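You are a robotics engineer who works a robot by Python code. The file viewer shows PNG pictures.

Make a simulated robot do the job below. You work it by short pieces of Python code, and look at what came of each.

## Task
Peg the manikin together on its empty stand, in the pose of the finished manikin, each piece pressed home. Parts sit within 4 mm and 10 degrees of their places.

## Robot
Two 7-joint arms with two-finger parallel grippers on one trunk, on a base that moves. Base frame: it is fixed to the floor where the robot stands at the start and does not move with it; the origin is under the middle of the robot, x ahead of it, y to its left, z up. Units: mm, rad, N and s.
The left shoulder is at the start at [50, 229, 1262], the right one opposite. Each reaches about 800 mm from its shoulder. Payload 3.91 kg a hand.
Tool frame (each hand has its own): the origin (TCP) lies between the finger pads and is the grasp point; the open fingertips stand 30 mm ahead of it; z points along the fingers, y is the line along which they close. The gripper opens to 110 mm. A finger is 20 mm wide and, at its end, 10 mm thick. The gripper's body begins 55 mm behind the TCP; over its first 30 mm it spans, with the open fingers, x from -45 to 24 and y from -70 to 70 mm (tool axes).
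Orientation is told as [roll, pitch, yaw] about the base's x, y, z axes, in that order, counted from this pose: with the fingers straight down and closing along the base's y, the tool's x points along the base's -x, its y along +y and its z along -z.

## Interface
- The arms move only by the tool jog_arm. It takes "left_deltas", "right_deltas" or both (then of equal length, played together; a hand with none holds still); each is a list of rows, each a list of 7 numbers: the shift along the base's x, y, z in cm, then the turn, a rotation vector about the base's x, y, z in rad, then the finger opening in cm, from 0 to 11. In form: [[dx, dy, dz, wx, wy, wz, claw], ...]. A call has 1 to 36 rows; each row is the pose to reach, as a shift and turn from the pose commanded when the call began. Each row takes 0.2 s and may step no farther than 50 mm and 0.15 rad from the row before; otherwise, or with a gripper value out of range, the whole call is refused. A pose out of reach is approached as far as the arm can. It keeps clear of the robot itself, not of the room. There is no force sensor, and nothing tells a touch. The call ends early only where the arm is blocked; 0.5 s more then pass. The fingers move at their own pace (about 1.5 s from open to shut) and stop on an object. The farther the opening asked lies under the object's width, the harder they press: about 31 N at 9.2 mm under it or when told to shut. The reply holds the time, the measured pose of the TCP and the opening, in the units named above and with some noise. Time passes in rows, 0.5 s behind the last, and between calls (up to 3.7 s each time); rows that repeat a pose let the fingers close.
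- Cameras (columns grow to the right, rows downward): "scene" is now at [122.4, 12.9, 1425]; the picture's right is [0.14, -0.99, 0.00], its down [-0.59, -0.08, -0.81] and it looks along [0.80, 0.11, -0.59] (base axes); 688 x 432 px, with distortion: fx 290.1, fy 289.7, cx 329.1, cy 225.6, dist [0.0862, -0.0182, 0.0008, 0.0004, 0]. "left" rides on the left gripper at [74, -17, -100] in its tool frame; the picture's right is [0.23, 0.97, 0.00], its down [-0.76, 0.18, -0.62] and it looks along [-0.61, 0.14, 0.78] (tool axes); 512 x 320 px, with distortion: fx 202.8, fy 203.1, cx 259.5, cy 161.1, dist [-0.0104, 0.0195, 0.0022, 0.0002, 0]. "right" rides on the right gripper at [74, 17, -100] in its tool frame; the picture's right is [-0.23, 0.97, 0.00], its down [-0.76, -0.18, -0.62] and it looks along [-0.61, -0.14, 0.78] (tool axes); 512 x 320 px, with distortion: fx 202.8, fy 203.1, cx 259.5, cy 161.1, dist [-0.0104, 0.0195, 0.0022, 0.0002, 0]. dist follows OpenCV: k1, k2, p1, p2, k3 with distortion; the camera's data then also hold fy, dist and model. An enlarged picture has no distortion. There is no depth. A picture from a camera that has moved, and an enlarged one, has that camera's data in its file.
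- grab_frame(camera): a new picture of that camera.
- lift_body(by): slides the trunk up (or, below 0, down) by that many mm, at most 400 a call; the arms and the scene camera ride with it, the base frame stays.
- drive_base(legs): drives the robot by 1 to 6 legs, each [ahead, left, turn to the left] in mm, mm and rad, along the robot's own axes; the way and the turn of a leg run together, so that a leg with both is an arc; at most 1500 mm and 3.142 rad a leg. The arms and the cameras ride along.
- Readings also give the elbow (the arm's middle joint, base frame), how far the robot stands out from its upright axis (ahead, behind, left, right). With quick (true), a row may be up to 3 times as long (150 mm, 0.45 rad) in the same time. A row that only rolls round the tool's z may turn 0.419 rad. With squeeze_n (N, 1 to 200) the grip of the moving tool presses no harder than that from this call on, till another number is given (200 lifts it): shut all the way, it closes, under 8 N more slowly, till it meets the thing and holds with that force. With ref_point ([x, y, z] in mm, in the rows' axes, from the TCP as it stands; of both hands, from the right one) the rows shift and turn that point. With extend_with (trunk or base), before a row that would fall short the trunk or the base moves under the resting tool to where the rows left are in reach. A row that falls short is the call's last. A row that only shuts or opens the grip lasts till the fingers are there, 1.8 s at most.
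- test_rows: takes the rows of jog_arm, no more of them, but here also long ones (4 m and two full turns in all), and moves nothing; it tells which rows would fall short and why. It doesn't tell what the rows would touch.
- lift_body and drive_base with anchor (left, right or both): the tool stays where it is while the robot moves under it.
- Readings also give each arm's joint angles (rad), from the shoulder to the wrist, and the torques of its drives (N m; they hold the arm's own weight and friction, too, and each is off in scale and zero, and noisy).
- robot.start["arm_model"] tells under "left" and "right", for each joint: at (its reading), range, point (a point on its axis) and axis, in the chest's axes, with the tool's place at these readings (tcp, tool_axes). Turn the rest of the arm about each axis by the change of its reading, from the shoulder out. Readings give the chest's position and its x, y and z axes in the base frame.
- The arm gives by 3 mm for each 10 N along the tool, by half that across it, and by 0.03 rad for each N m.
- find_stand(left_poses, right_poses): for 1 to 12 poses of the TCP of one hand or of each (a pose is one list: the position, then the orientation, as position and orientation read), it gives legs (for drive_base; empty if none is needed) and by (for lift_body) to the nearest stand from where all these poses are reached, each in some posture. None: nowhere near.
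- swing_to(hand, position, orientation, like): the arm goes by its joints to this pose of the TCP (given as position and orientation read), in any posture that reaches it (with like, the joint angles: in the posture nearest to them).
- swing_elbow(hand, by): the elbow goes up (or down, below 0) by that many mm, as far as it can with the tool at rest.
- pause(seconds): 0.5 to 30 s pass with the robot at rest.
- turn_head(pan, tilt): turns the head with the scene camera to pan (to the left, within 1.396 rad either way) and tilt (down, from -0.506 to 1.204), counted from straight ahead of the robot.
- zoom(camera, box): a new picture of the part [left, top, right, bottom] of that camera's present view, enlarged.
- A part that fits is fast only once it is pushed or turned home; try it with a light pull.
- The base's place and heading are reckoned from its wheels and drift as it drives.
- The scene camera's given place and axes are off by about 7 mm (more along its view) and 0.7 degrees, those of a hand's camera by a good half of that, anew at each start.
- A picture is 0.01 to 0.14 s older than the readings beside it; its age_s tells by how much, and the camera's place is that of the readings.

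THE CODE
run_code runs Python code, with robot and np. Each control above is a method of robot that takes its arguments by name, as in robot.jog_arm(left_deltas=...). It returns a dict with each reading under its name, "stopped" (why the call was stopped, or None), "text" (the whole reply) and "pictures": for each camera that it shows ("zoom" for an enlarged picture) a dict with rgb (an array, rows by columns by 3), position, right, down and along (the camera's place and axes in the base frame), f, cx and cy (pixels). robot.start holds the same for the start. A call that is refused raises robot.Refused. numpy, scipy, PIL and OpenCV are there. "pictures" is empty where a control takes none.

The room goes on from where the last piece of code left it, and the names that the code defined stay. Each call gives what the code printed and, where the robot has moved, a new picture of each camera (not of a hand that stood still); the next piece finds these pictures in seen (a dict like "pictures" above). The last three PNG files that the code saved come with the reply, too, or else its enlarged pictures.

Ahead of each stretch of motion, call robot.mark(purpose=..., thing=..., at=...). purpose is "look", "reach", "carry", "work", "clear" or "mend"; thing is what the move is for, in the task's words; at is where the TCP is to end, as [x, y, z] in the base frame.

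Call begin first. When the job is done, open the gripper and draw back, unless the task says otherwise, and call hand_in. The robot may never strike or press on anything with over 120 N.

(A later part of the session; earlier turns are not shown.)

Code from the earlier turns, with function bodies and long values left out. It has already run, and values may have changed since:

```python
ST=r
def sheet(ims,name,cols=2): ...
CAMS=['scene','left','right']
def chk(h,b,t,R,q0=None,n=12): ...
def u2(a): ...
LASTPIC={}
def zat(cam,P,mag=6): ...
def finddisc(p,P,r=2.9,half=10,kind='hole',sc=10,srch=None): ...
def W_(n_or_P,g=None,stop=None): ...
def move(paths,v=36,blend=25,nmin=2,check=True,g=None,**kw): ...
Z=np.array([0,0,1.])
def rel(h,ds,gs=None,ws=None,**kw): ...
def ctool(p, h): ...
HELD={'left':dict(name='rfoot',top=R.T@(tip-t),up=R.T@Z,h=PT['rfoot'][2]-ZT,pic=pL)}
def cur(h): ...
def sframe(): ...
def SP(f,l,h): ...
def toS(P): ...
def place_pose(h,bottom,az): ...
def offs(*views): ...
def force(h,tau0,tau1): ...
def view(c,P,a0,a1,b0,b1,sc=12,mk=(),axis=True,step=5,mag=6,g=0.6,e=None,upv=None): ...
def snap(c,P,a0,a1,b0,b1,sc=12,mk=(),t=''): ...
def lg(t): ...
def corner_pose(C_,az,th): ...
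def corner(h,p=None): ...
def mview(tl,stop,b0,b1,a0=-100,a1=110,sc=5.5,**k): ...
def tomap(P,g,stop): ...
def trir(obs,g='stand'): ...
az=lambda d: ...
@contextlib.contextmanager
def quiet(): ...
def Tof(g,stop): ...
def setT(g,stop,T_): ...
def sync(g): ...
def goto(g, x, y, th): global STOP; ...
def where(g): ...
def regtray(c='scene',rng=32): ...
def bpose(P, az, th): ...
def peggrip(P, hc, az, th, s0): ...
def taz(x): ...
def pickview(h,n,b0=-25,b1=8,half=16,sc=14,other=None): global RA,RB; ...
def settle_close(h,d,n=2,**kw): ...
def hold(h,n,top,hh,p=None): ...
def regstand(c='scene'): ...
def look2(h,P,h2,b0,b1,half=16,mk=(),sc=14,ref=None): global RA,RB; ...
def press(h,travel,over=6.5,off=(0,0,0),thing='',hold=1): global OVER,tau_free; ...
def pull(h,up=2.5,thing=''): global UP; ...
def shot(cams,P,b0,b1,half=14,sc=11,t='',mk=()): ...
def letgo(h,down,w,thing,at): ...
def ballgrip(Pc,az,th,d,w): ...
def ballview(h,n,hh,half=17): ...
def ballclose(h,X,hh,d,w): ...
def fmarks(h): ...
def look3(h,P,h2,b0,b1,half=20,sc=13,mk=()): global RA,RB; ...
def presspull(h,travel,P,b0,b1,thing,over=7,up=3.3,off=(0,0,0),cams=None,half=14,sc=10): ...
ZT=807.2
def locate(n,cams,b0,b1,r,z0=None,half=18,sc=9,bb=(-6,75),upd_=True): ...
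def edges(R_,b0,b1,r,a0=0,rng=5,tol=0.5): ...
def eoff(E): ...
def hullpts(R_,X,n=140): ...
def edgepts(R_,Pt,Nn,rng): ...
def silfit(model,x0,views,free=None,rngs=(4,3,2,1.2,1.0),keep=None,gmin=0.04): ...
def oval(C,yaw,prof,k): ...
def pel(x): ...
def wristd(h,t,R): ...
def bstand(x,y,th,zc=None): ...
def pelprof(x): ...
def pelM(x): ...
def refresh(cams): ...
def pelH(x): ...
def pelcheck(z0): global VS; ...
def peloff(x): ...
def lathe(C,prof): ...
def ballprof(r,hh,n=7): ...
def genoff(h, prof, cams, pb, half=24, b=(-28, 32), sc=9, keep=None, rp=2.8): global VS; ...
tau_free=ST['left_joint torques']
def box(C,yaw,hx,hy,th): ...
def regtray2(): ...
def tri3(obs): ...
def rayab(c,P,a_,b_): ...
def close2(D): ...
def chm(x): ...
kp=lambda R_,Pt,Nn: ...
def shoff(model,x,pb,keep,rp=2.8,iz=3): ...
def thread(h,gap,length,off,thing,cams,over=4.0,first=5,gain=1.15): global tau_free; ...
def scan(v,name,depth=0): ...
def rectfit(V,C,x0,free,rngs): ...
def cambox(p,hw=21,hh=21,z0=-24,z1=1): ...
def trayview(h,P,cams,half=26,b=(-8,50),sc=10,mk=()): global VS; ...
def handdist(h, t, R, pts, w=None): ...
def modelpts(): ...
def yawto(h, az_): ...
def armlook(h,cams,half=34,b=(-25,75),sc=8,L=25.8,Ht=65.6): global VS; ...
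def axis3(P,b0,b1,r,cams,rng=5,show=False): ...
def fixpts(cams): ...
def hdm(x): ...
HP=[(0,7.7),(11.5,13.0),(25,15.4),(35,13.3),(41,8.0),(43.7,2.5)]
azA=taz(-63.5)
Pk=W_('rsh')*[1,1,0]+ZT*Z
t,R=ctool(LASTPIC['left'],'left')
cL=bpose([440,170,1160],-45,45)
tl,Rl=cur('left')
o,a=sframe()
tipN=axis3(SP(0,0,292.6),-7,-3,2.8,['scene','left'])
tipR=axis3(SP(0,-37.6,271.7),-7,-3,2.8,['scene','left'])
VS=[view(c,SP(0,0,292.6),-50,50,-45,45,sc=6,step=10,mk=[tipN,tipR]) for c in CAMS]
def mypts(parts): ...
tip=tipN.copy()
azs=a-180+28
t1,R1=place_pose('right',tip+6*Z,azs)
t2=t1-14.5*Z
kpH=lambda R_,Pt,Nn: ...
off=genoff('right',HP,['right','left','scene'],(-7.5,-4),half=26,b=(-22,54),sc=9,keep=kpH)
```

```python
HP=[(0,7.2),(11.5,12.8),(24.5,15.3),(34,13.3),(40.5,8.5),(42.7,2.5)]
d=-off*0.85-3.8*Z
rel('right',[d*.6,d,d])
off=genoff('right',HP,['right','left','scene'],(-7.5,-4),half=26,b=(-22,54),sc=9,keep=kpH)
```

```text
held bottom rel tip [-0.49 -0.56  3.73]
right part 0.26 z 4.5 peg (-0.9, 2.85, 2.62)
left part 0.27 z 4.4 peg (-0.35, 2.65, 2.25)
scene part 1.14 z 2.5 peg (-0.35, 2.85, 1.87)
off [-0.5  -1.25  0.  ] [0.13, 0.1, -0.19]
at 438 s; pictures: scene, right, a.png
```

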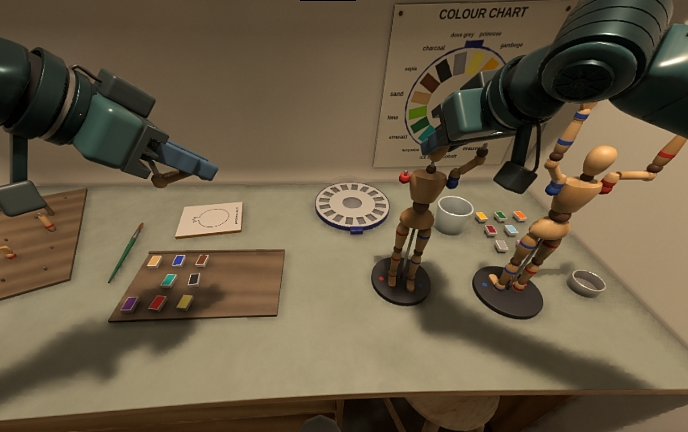

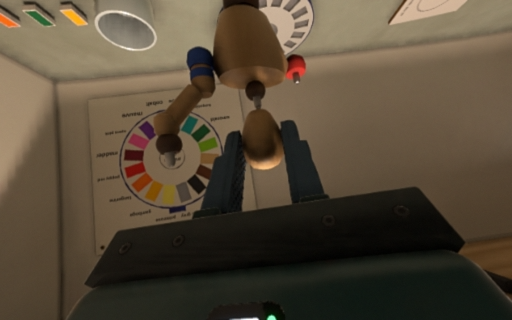

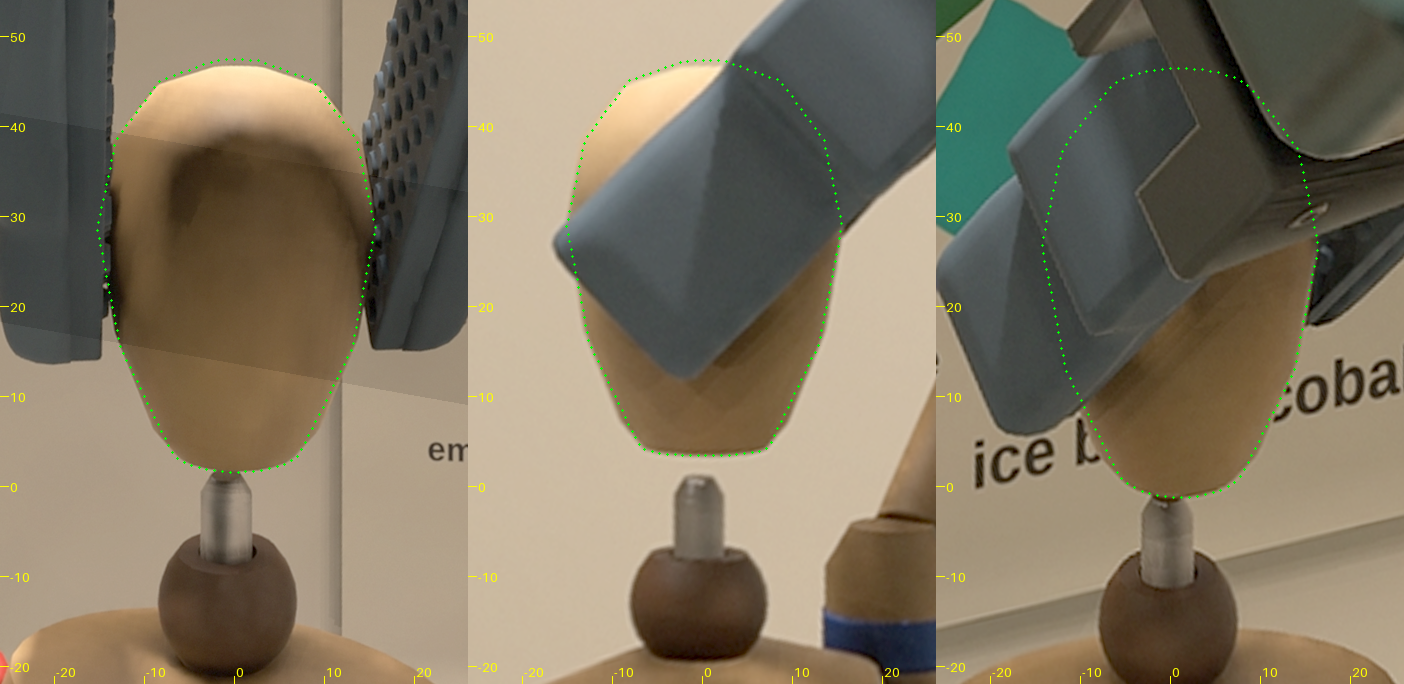

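```python
presspull('right',11.0,tip,-22,40,'head',over=6.5,up=2.5,off=off*1.3,cams=['left','right'],half=24,sc=9)
```

```text
pressed F [-1.1  -2.87 12.21]
pressed right held top, bottom in stand frame [ -0.22   0.2  328.16] [ -1.04   0.01 284.67]
pressed left held top, bottom in stand frame [ 154.55 -296.93  336.43] [ 154.39 -297.02  317.73]
pulled F [-3.97 -3.89 -4.89]
pulled right held top, bottom in stand frame [ -0.15  -0.03 327.82] [  0.04   0.22 284.32]
pulled left held top, bottom in stand frame [ 153.87 -296.26  335.9 ] [ 153.76 -296.31  317.2 ]
at 441 s; pictures: scene, right, a.png
```

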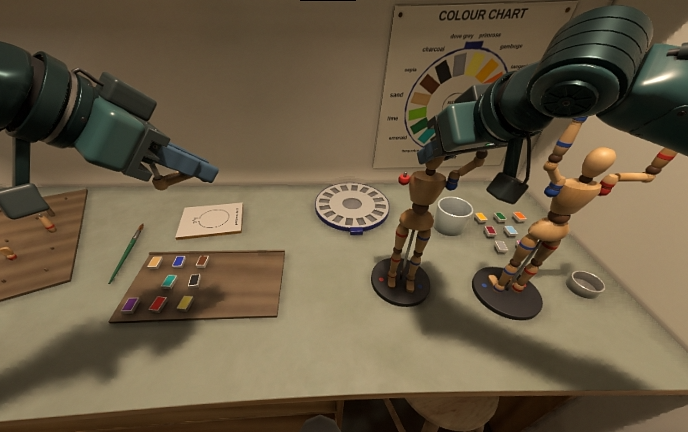

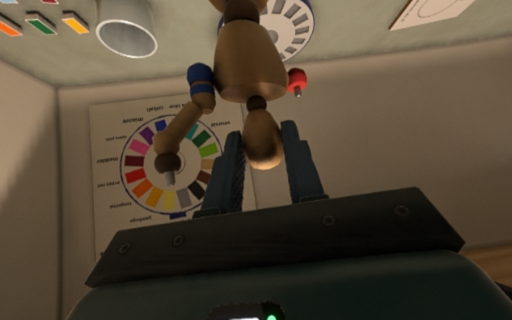

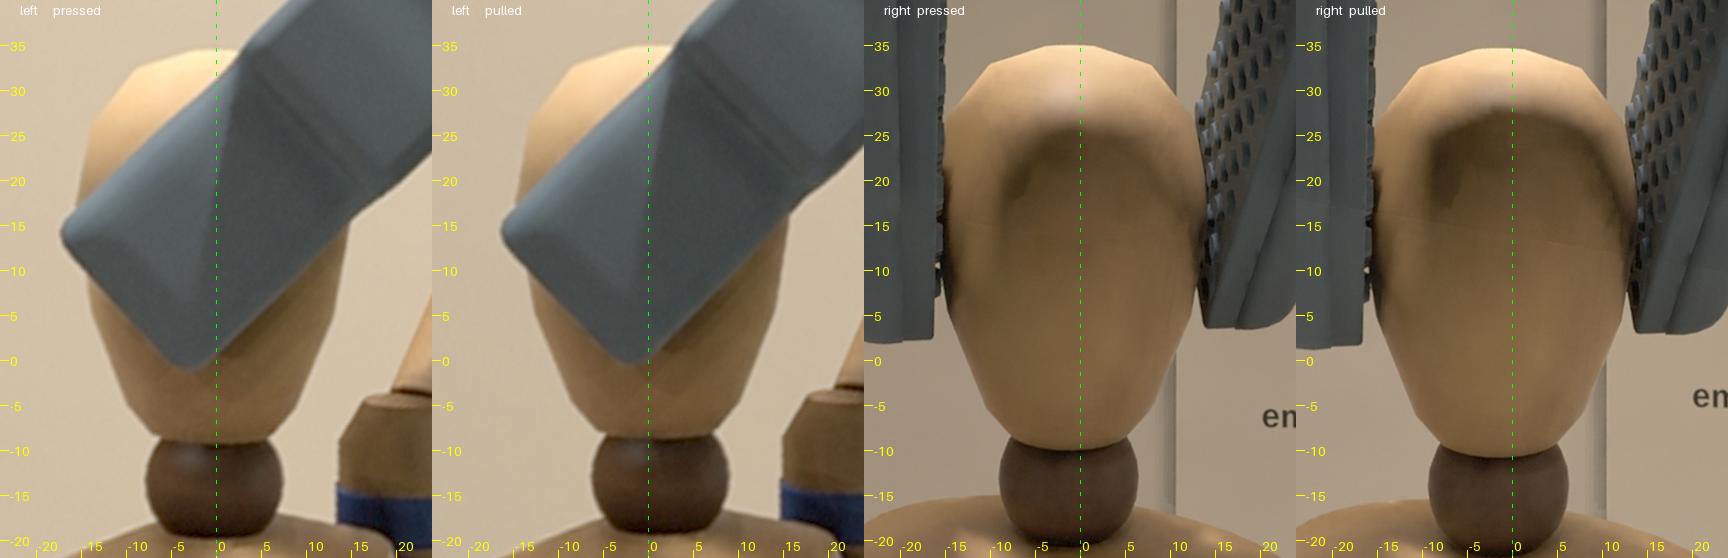

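```python
cR=bpose([400,-260,1150],3,35)
letgo('right',3.0,42,'head',cR[0])
t,R=cur('right')
move({'right':[(t+12*Z-45*u2(azs),R),(*cR,28)]},v=34)
refresh(CAMS)
tip=axis3(SP(0,-37.6,271.7),-7,-3,2.8,CAMS);print(toS(tip))
azs=yawto('left',a-90);print(azs-(a-180))
t1,R1=place_pose('left',tip+7*Z,azs);print(handdist('left',t1-15*Z,R1,mypts(['barm','head']),32))
VS=[view(c,SP(0,0,292.6),-50,50,-45,45,sc=6,step=10,mk=[tip]) for c in CAMS]
sheet([V.im for V in VS],'a.png',cols=3)
```

```text
right t [ 565.77  -94.11 1149.32] rpy [  0.32 -35.37 -11.66] w 28.1 q [ 1.6   1.25 -1.1   2.36  1.4  -1.6   1.02] | read-cam [-0.55  1.83 -1.84] | err [ 0.24  1.91 -0.68] [ 0.19 -0.41 -0.03] deg
   scene (0.15, 2.8, 1.79)   left (-0.35, 2.8, 1.33)   right (0.85, 2.8, 1.58) res [0.12, -0.07, -0.08]
[ -0.85 -37.26 271.7 ]
273.68584864238727
('finger-', 17.0)
at 444 s; pictures: scene, right, a.png
```

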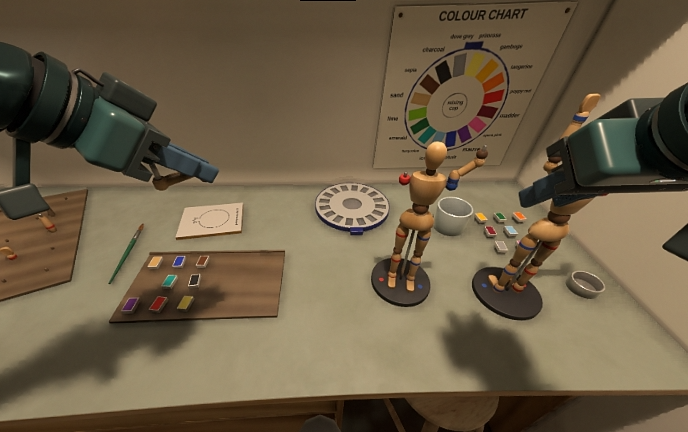

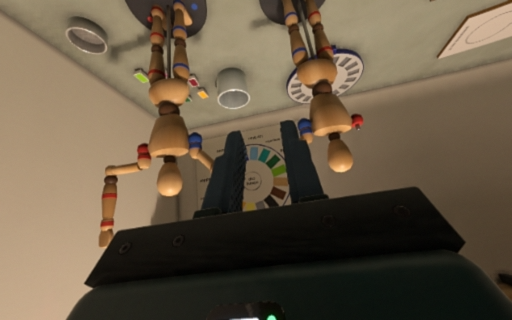

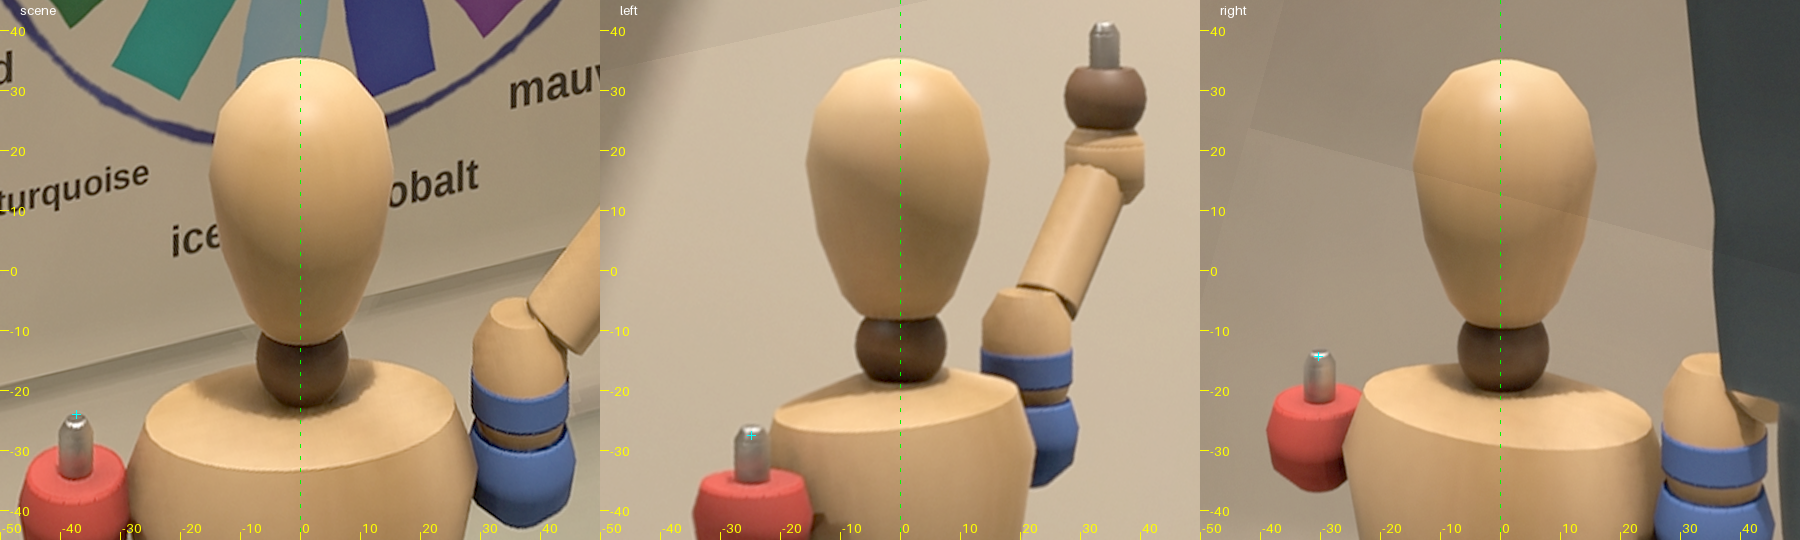

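```python
robot.mark(purpose='carry',thing='red upper arm onto the red shoulder peg',at=(t1-15*Z).tolist())
move({'left':[(t1+28*Z+10*u2(a)-35*u2(azs),R1),(t1+6*Z-5*u2(azs),R1),(t1,R1)]},v=26)
armlook('left',['left','scene','right'],half=34,b=(-25,55),sc=8.5,L=50.1,Ht=41.7)
```

```text
left t [ 746.82    4.15 1120.47] rpy [  -0.18  -44.87 -112.61] w 14.9 q [ 1.43 -0.03 -0.96  0.91  1.66 -1.44 -0.84] | read-cam [-0.24  0.1   0.65] | err [-0.57 -0.36 -0.43] [-0.03 -0.08  0.17] deg
held bottom rel tip [-0.48 -0.4   6.57] elbow tip in stand frame [ -0.45 -86.78 319.97]
at 448 s; pictures: scene, left, a.png
```

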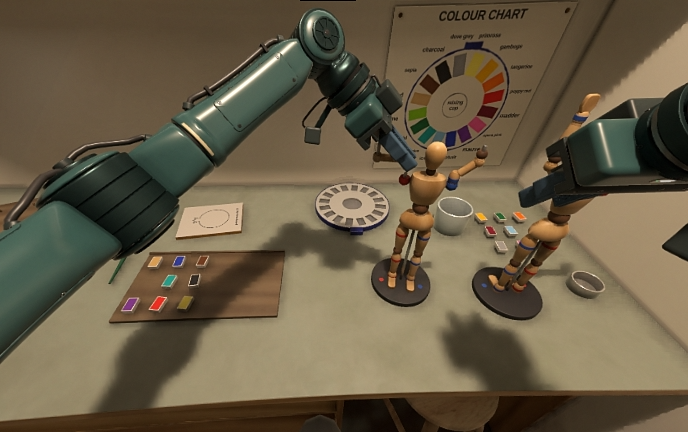

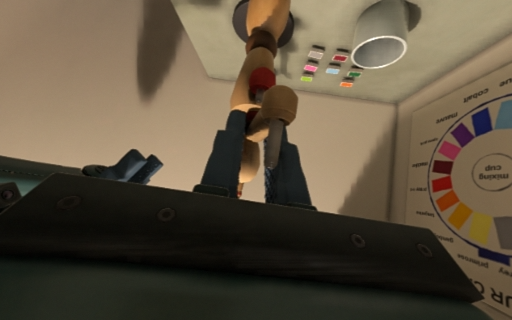

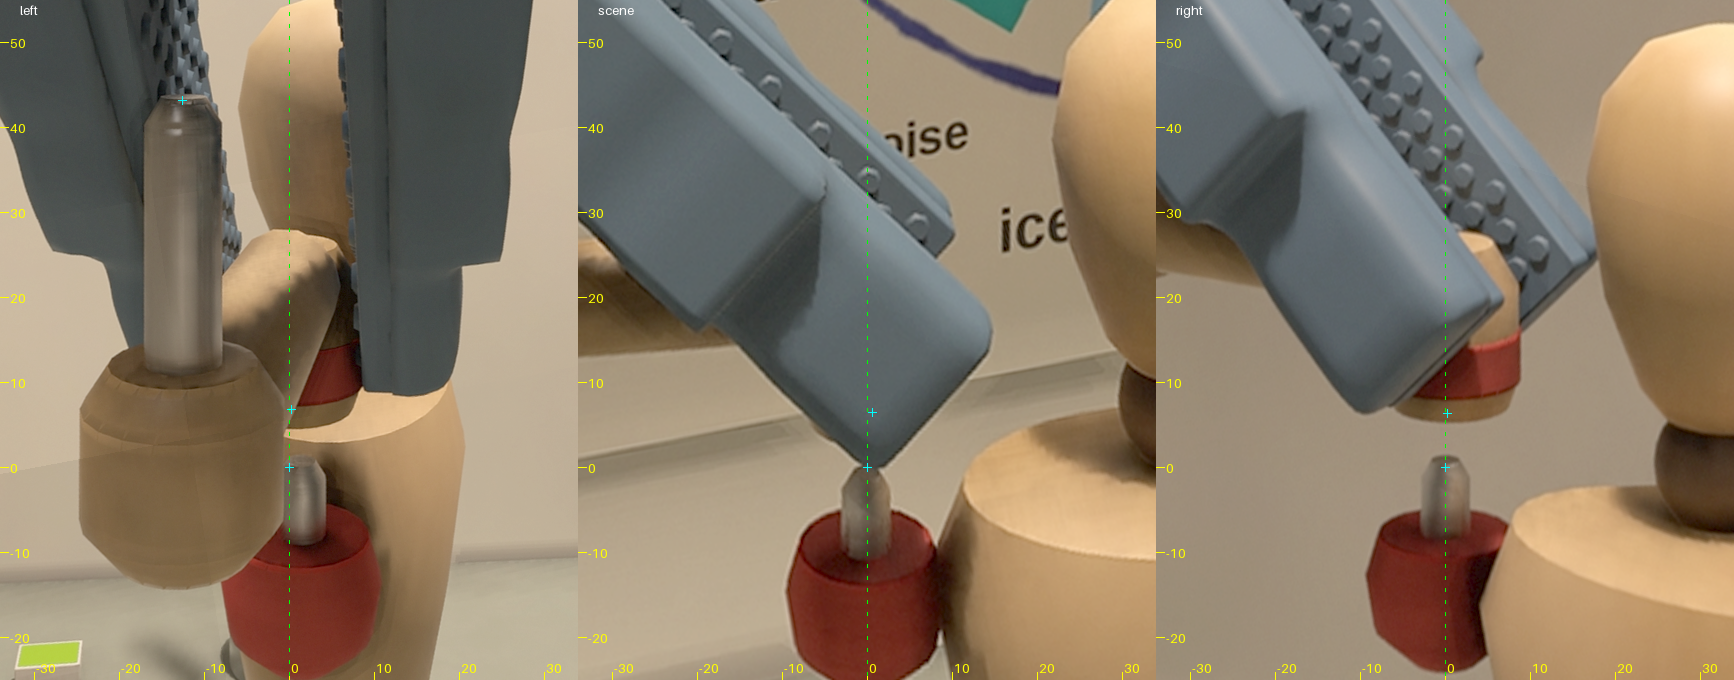

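```python
off=offs((VS[0],-1.1),(VS[2],0.55));print(off)
d=-off*0.9-3.5*Z
rel('left',[d*.6,d,d])
armlook('left',['left','scene','right'],half=20,b=(-15,25),sc=14,L=50.1,Ht=41.7)
```

```text
[ 1.03 -0.41  0.  ]
held bottom rel tip [-0.39  1.77  2.45] elbow tip in stand frame [  0.47 -88.76 315.9 ]
at 449 s; pictures: scene, left, a.png
```

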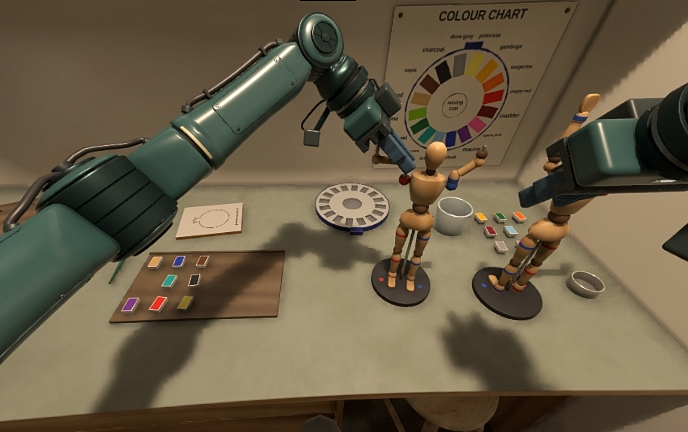

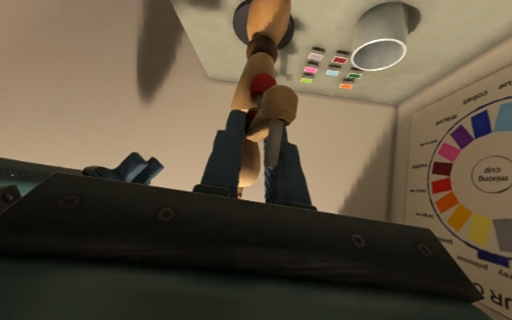

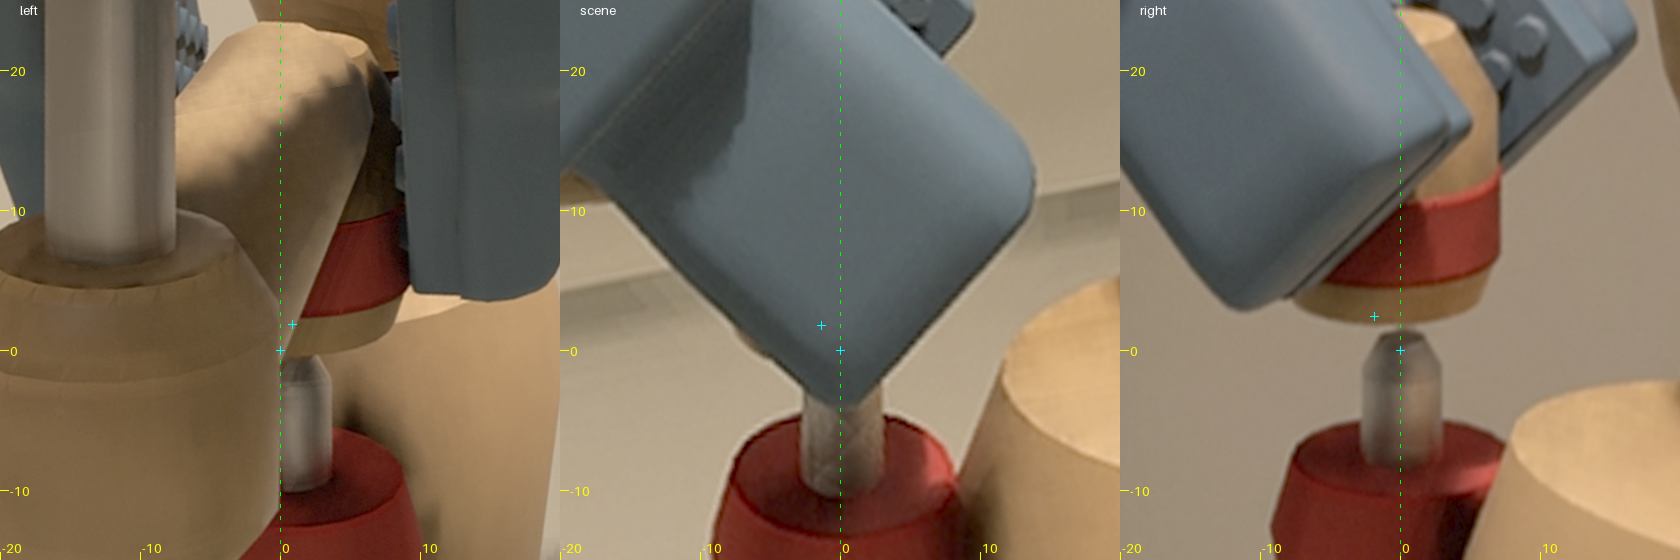

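```python
off=offs((VS[0],0.15),(VS[2],-1.2));print(off)
presspull('left',10.4,tip,-22,42,'red upper arm',over=6,up=1.6,off=off*1.35,cams=['right','left'],half=26,sc=8.5)
```

```text
[0.22 1.25 0.  ]
pressed F [1.87 2.87 9.34]
pressed left held top, bottom in stand frame [ -0.22 -38.19 282.41] [ -0.33 -38.12 263.71]
pulled F [ 0.91  5.54 -3.42]
pulled left held top, bottom in stand frame [  0.5  -36.8  282.39] [  0.48 -36.89 263.69]
at 451 s; pictures: scene, left, a.png
```

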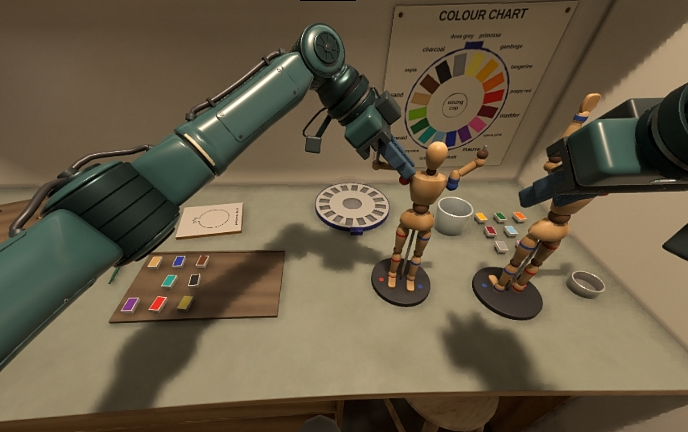

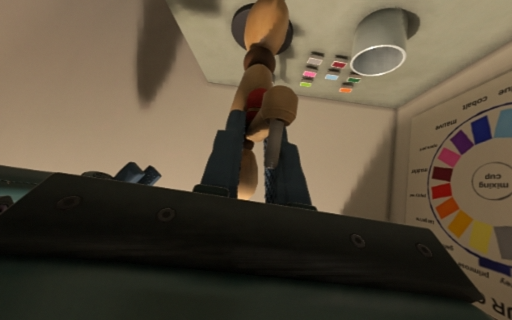

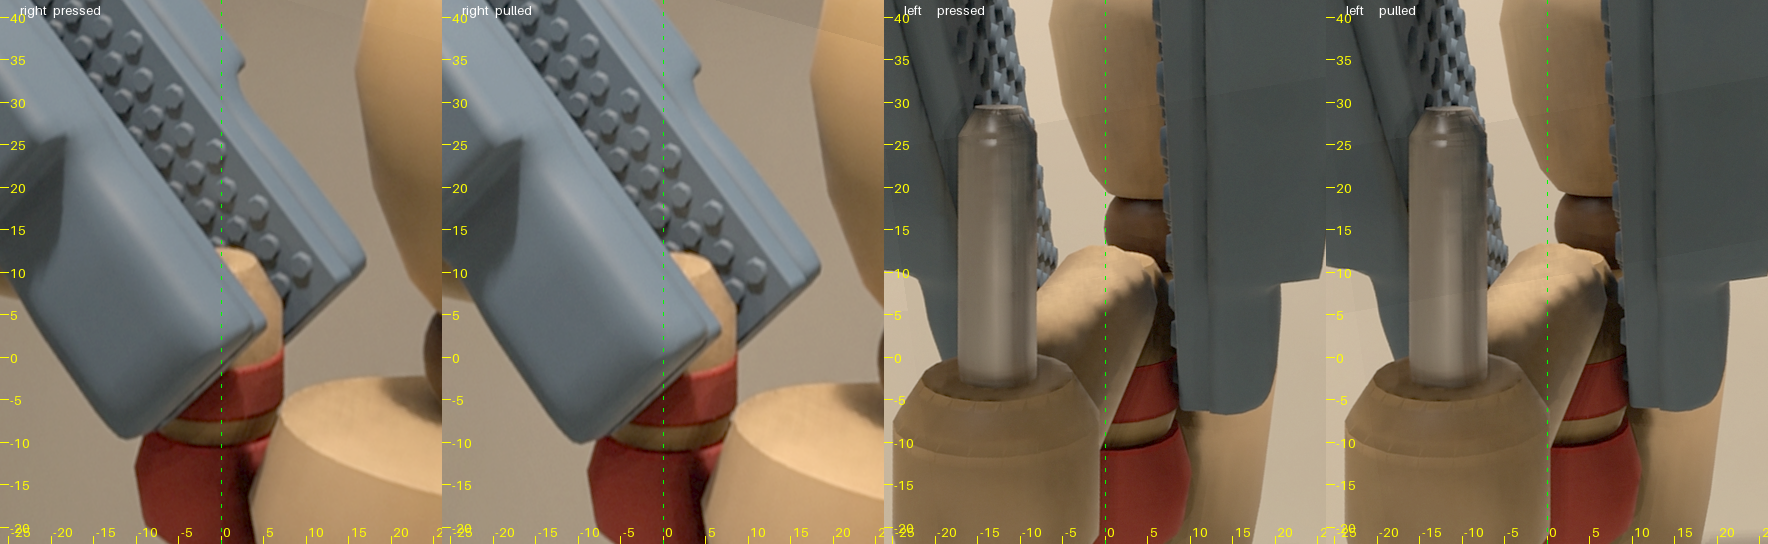

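```python
rel('left',[1.5*Z,1.5*Z]);print(force('left',tau_free,ST['left_joint torques']))
sheet(shot(['right','left'],tip,-22,22,half=20,sc=12,t='pulled'),'a.png')
```

```text
[ 1.12  4.23 -7.57]
pulled left held top, bottom in stand frame [ -0.59 -35.55 282.91] [ -0.59 -35.71 264.21]
at 452 s; pictures: scene, a.png
```

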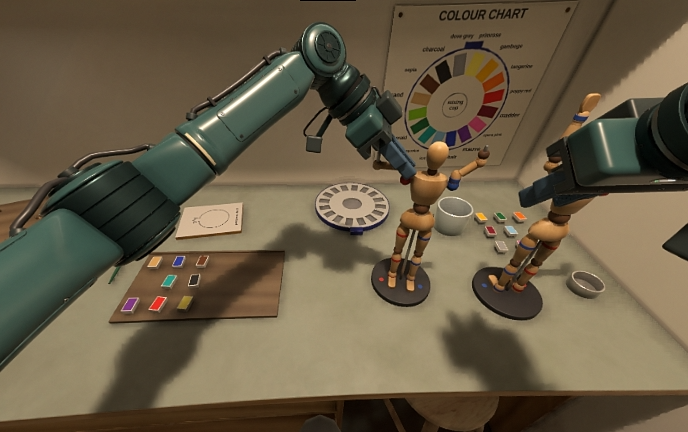

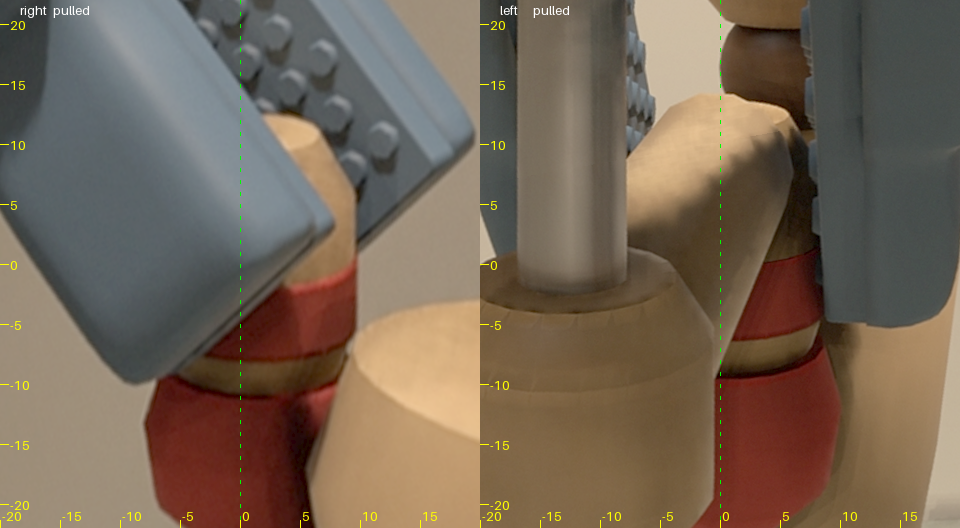

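```python
cL=bpose([430,190,1170],-30,35)
letgo('left',3.8,30,'red upper arm',cL[0])
t,R=cur('left')
move({'left':[(t+52*Z-14*u2(azs),R),(t+65*Z-70*u2(azs)+35*u2(a),R),(*cL,27)]},v=32)
regstand();o,a=sframe();refresh(CAMS)
for n,P,r_,bb,cs in(('neck',SP(0,0,279),7.65,(-1,1),CAMS),('elB',SP(0,64,329.4),2.8,(-7,-3),['scene','left']),('shR',SP(0,-37.6,268),8.2,(-1.5,1.5),CAMS),('elR',SP(0,-87.7,305),2.8,(-14,-4),CAMS)):
    print(n,toS(axis3(P,*bb,r_,cs)))
VS=[view(c,SP(0,-40,292.6),-65,55,-45,45,sc=5,step=10,mk=[SP(0,-87.7,305.1)]) for c in CAMS]
sheet([V.im for V in VS],'a.png',cols=3)
```

```text
left t [ 707.11  332.94 1169.53] rpy [ -0.37 -34.85 -44.05] w 26.8 q [ 1.42  0.98 -0.84  2.18  1.48 -1.62  0.61] | read-cam [-3.02 -2.28 -0.46] | err [ 0.32  0.76 -0.47] [-0.11  0.32  0.18] deg
drift [-147.57 -102.74] -10.752233183946073
dot gap 84.04045221586267 robot in map [343.46 264.32  -0.06]
   scene (0.55, 7.6, 3.82)   left (0.5, 7.6, 4.46)   right (0.6, 7.55, 3.85) res [0.09, -0.06, -0.06]
neck [  0.04   0.64 279.  ]
   scene (-0.35, 2.5, 0.97)   left (-0.2, 2.8, 2.83) res [0.0, 0.0]
elB [  0.02  63.63 329.4 ]
   scene (0.45, 8.15, 6.51)   left (0.05, 8.15, 2.06)   right (0.95, 8.15, 4.24) res [0.12, -0.08, -0.08]
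shR [ -0.62 -36.97 268.  ]
   scene (-0.95, 2.8, 1.45)   left (-0.95, 2.9, 1.15)   right (1.45, 2.5, 1.02) res [0.69, -0.46, -0.48]
elR [ -1.77 -88.   305.  ]
at 458 s; pictures: scene, left, a.png
```

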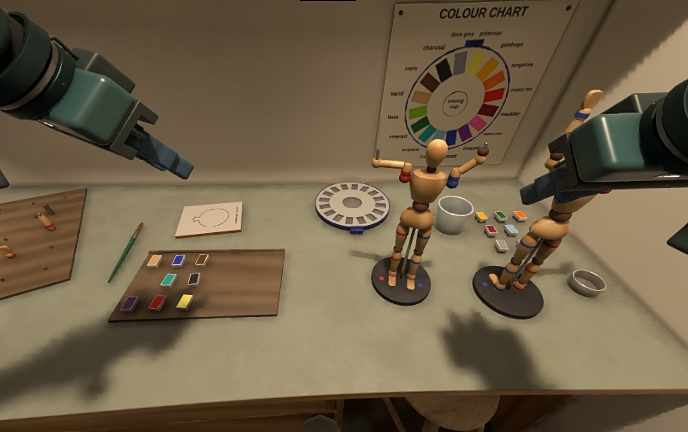

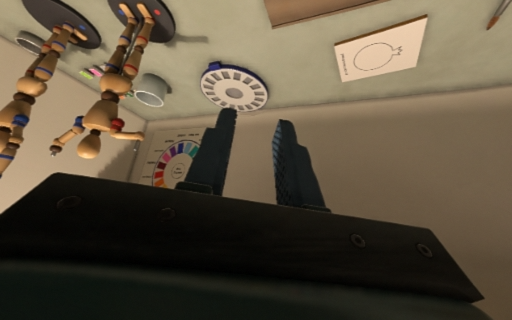

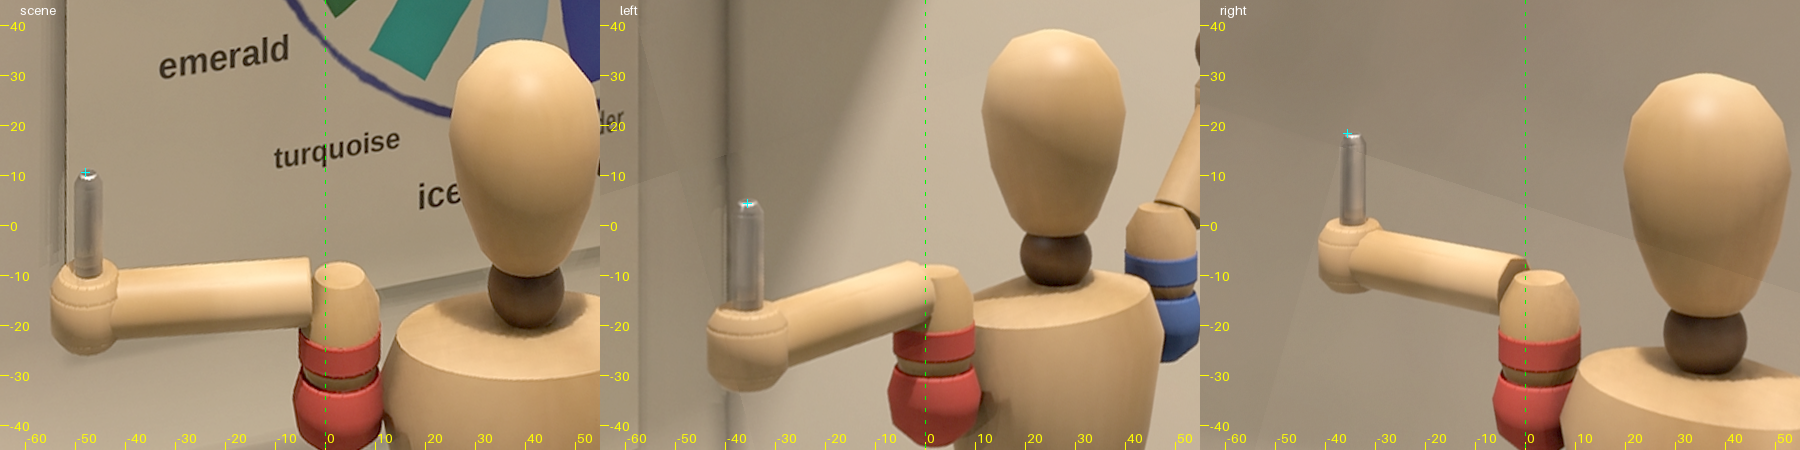

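```python
robot.mark(purpose='reach',thing='blue forearm and last elbow ball on the tray',at=W_('bfore').tolist())
goto('tray',405,1050,-0.03)
regtray2();fixpts(CAMS)
P=W_('ballL');X,s,im=finddisc(zat('scene',P),P,r=3.0,half=22,srch=8);print(X-P,s)
Pf=W_('bfore')*[1,1,0]+ZT*Z
VS=[view(c,Pf,-16,16,-8,62,sc=8,step=10,mk=[W_('bfore')]) for c in CAMS]
sheet([im]+[V.im for V in VS],'a.png',cols=4)
```

```text
base [439.8, 1001.2, -0.205] dt 7.300000000000011
(np.float64(0.07760629342174653), [24, -24, -2])
rect [ 26.76 -22.67  10.57 190.14 179.48] mad 0.19
drift [  47.32 -156.58] -12.105429217685039
robot in map [ 377.54 1023.12    0.01]
[ 0.02 -0.01  0.  ] 1.3876117
at 465 s; pictures: scene, right, left, a.png
```

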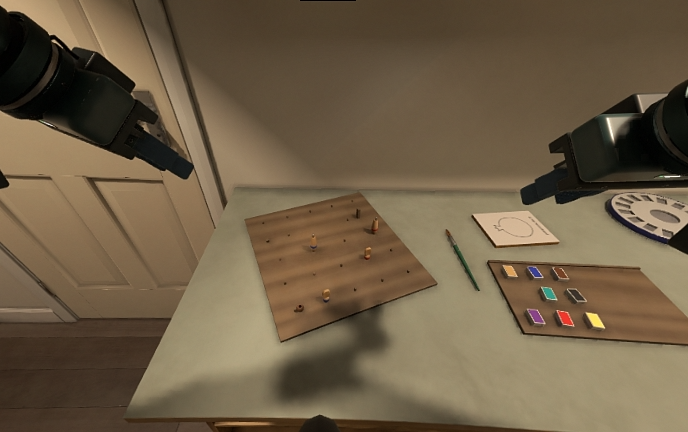

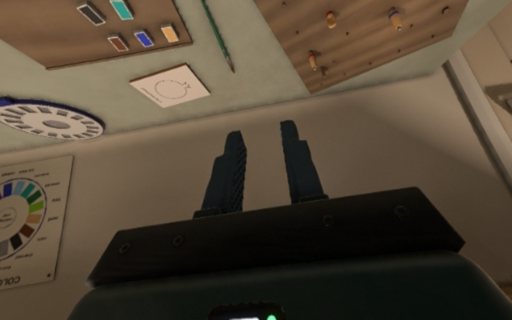

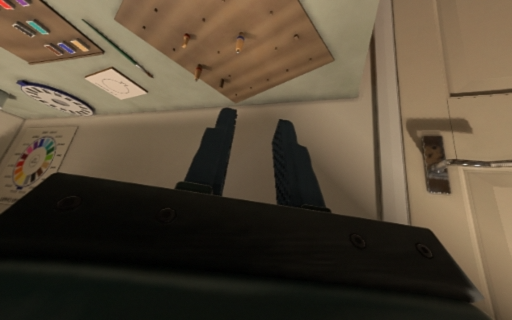

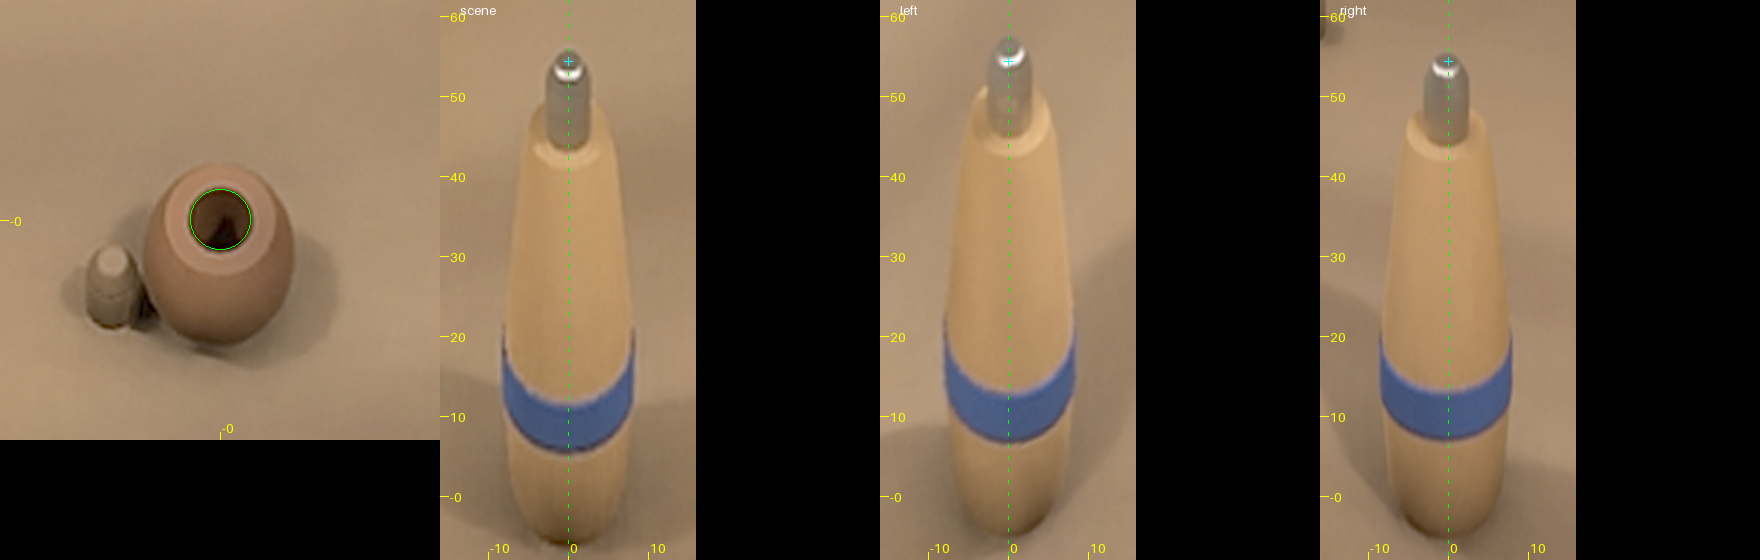

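```python
Q={h:np.array(ST[h+'_joint angles']) for h in('left','right')};b=(*ST['robot x, y, heading'],ST['chest position'][2])
azF=taz(38);tF,RF=ballgrip(Pf+19*Z,azF,45,8,8.5);chk('right',b,tF,RF)
azB=taz(-48);tB,RB_=ballgrip(W_('ballL')*[1,1,0]+(ZT+5.5)*Z,azB,25,3.3,4.5);chk('left',b,tB,RB_)
def traypts(names): return np.array([np.r_[W_(n)*[1,1,0]+(ZT+z_)*Z,8.5] for n,hh in names for z_ in np.linspace(5,hh-6,5)])
print(handdist('right',tF,RF,traypts([('bhand',34),('rhand',34),('rfore',55)]),30),handdist('left',tB,RB_,traypts([('bhand',34)]),27))
robot.mark(purpose='reach',thing='blue forearm',at=tF.tolist())
move({'right':[(tF+62*Z-45*u2(azF),RF,30),(tF+4*Z,RF,30)]},v=38)
trayview('right',Pf,['right','left'],half=24,b=(-8,60),mk=[W_('bfore')])
print(edges(VS[0],24,40,6.8,rng=4,tol=1),edges(VS[0],47.5,51,2.8,rng=4))
```

```text
right err 0.0 0.000 q [ 0.96  0.22 -1.24  1.18  0.72 -0.73  0.33] margin 0.62 sh-wr 530 elbow [ 682.  666. 1012.] wrist [925. 840. 977.]
left err 0.0 0.000 q [ 0.94  0.6  -1.36  1.82  0.89 -1.14  0.36] margin 0.69 sh-wr 406 elbow [ 782. 1326. 1029.] wrist [ 856. 1035. 1011.]
('camera', 22.2) ('finger-', 29.5)
right t [1045.43  897.9   847.4 ] rpy [  0.07 -44.83  25.92] w 29.0 q [ 1.14  0.26 -1.54  1.19  0.84 -0.62  0.53] | read-cam [-1.05 -0.4  -0.01] | err [-0.46 -0.49  0.8 ] [-0.03  0.18  0.07] deg
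point in tool [17.47  0.18 39.32] corner rel. point [-1.06 -0.73 11.88]
(-0.55, 6.85, 3.27) (-0.55, 2.85, 1.94)
at 469 s; pictures: scene, right, a.png
```

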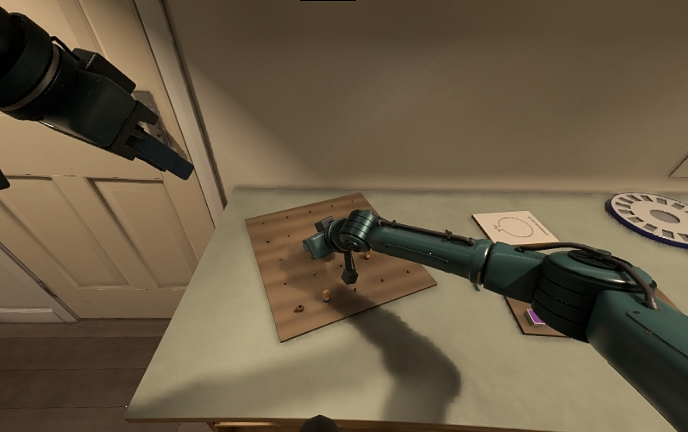

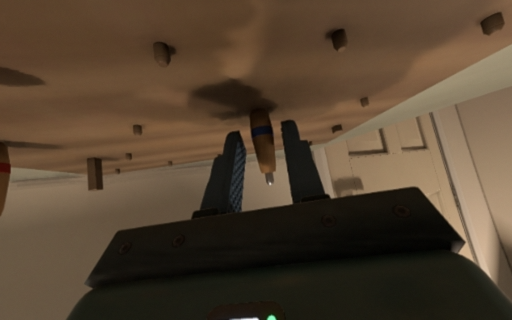

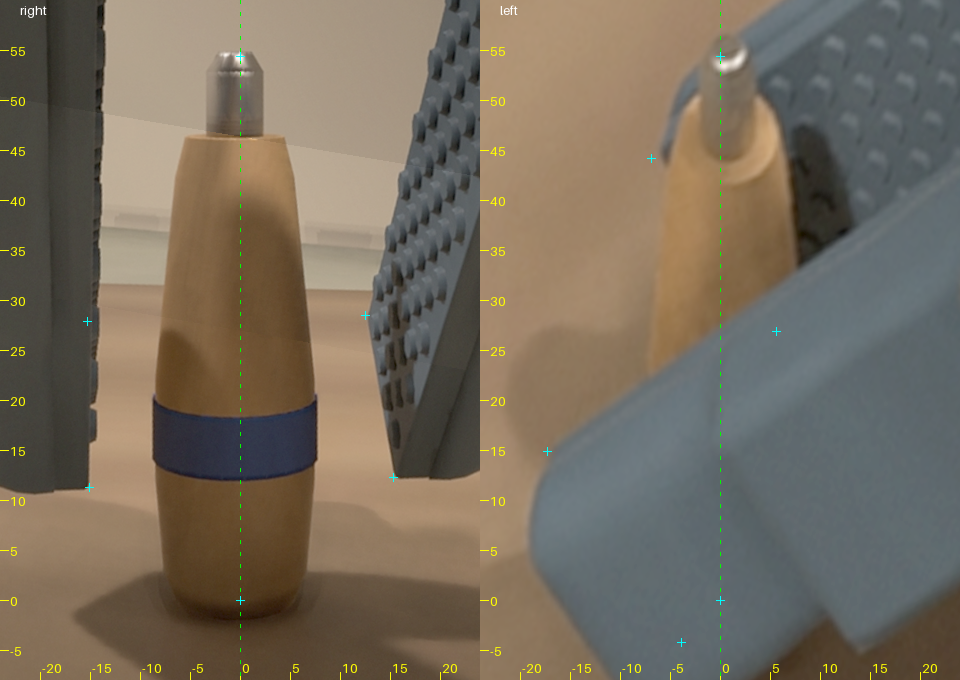

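```python
t,R=ctool(LASTPIC['right'],'right')
close2({'right':R@[0,0.6,0]-4.8*Z})
trayview('right',Pf,['right','left'],half=24,b=(-8,60),mk=[W_('bfore')])
print(edges(VS[0],1,8,7,rng=4,tol=1),edges(VS[0],47.5,51,2.8,rng=4))
```

```text
right t [1044.97  898.38  843.15] rpy [  0.04 -44.85  25.76] w 14.1 q [ 1.13  0.26 -1.54  1.18  0.83 -0.61  0.53] | read-cam [-0.35  0.85 -1.51]
point in tool [14.35 -0.38 36.45] corner rel. point [-1.48 -0.3   7.63]
(-0.3, 7.4, 3.14) (-0.45, 2.95, 3.22)
at 470 s; pictures: scene, right, a.png
```

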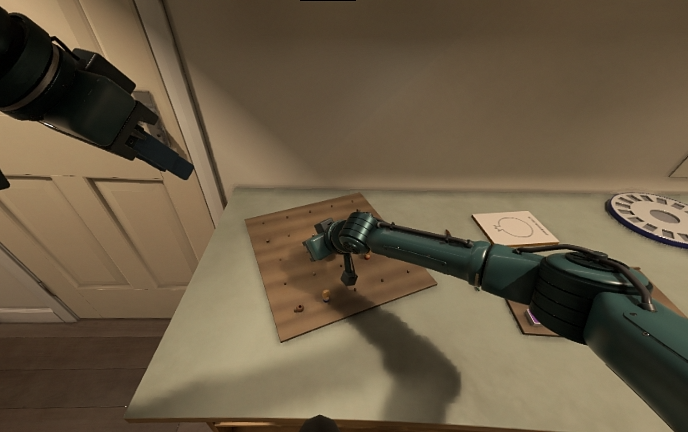

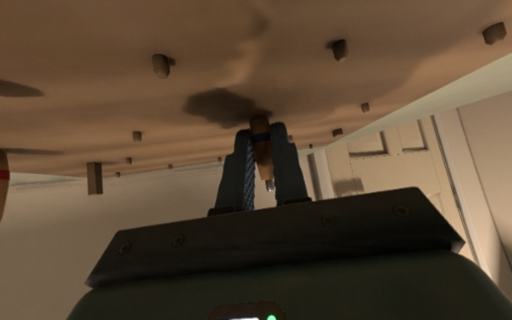

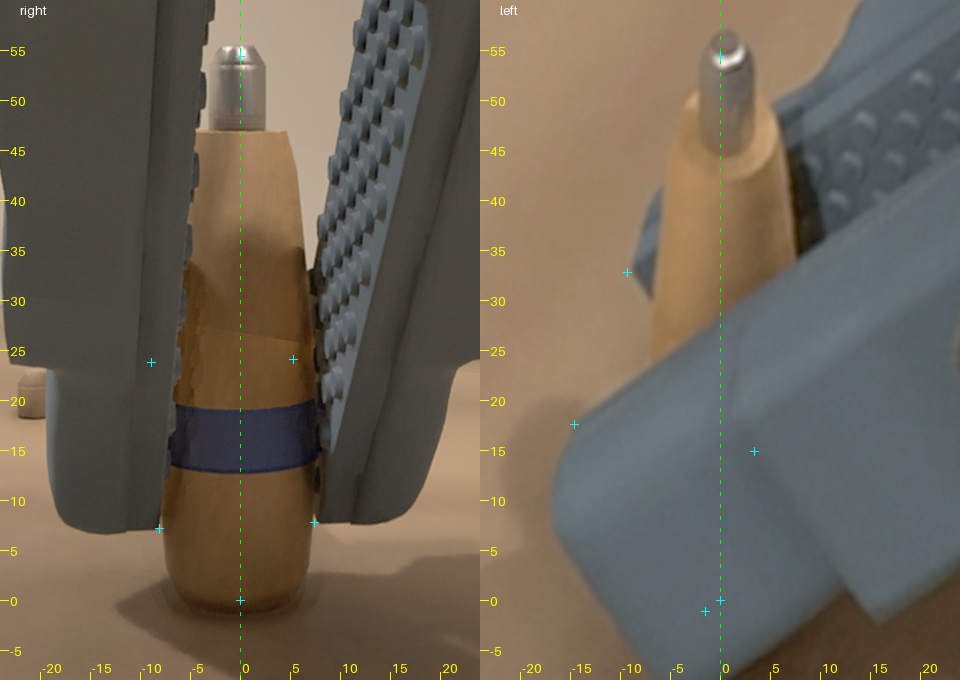

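```python
hold('right','bfore',Pf+55*Z,54.5);HELD['right']['top'][1]=0
cR=bpose([420,-250,1160],3,45);tr,Rr_=cur('right')
robot.mark(purpose='reach',thing='last elbow ball (blue forearm lifted in the other hand)',at=tB.tolist())
move({'right':[(tr+80*Z,Rr_),cR],'left':[(tB+190*Z-90*u2(azB),RB_,27),(tB+60*Z-12*u2(azB),RB_,27),(tB+7*Z,RB_,27)]},v=34)
Xb=ballview('left','ballL',5.2,half=20)
```

```text
held bfore [-24.44  -0.35  -2.55] [-0.71  0.   -0.71]
right t [ 800.44  672.86 1160.29] rpy [  0.1  -45.31  -8.54] w 14.1 q [ 1.61  1.24 -1.13  2.39  1.23 -1.51  1.06] | read-cam [ 1.33 -0.52  0.82] | err [0.32 1.82 0.29] [ 0.02 -0.32  0.27] deg
left t [896.1  965.04 844.64] rpy [  0.22 -25.05 -59.88] w 26.8 q [ 0.92  0.58 -1.31  1.83  0.88 -1.18  0.35] | read-cam [-0.39 -0.09 -0.67] | err [-0.33 -0.07 -1.46] [ 0.06 -0.2   0.31] deg
hole off map [ 0.07 -0.03  0.  ] 1.37 centre in tool [ 7.28 -0.33 32.07] corner above tray 5.796530999529523
at 474 s; pictures: scene, right, left, a.png
```

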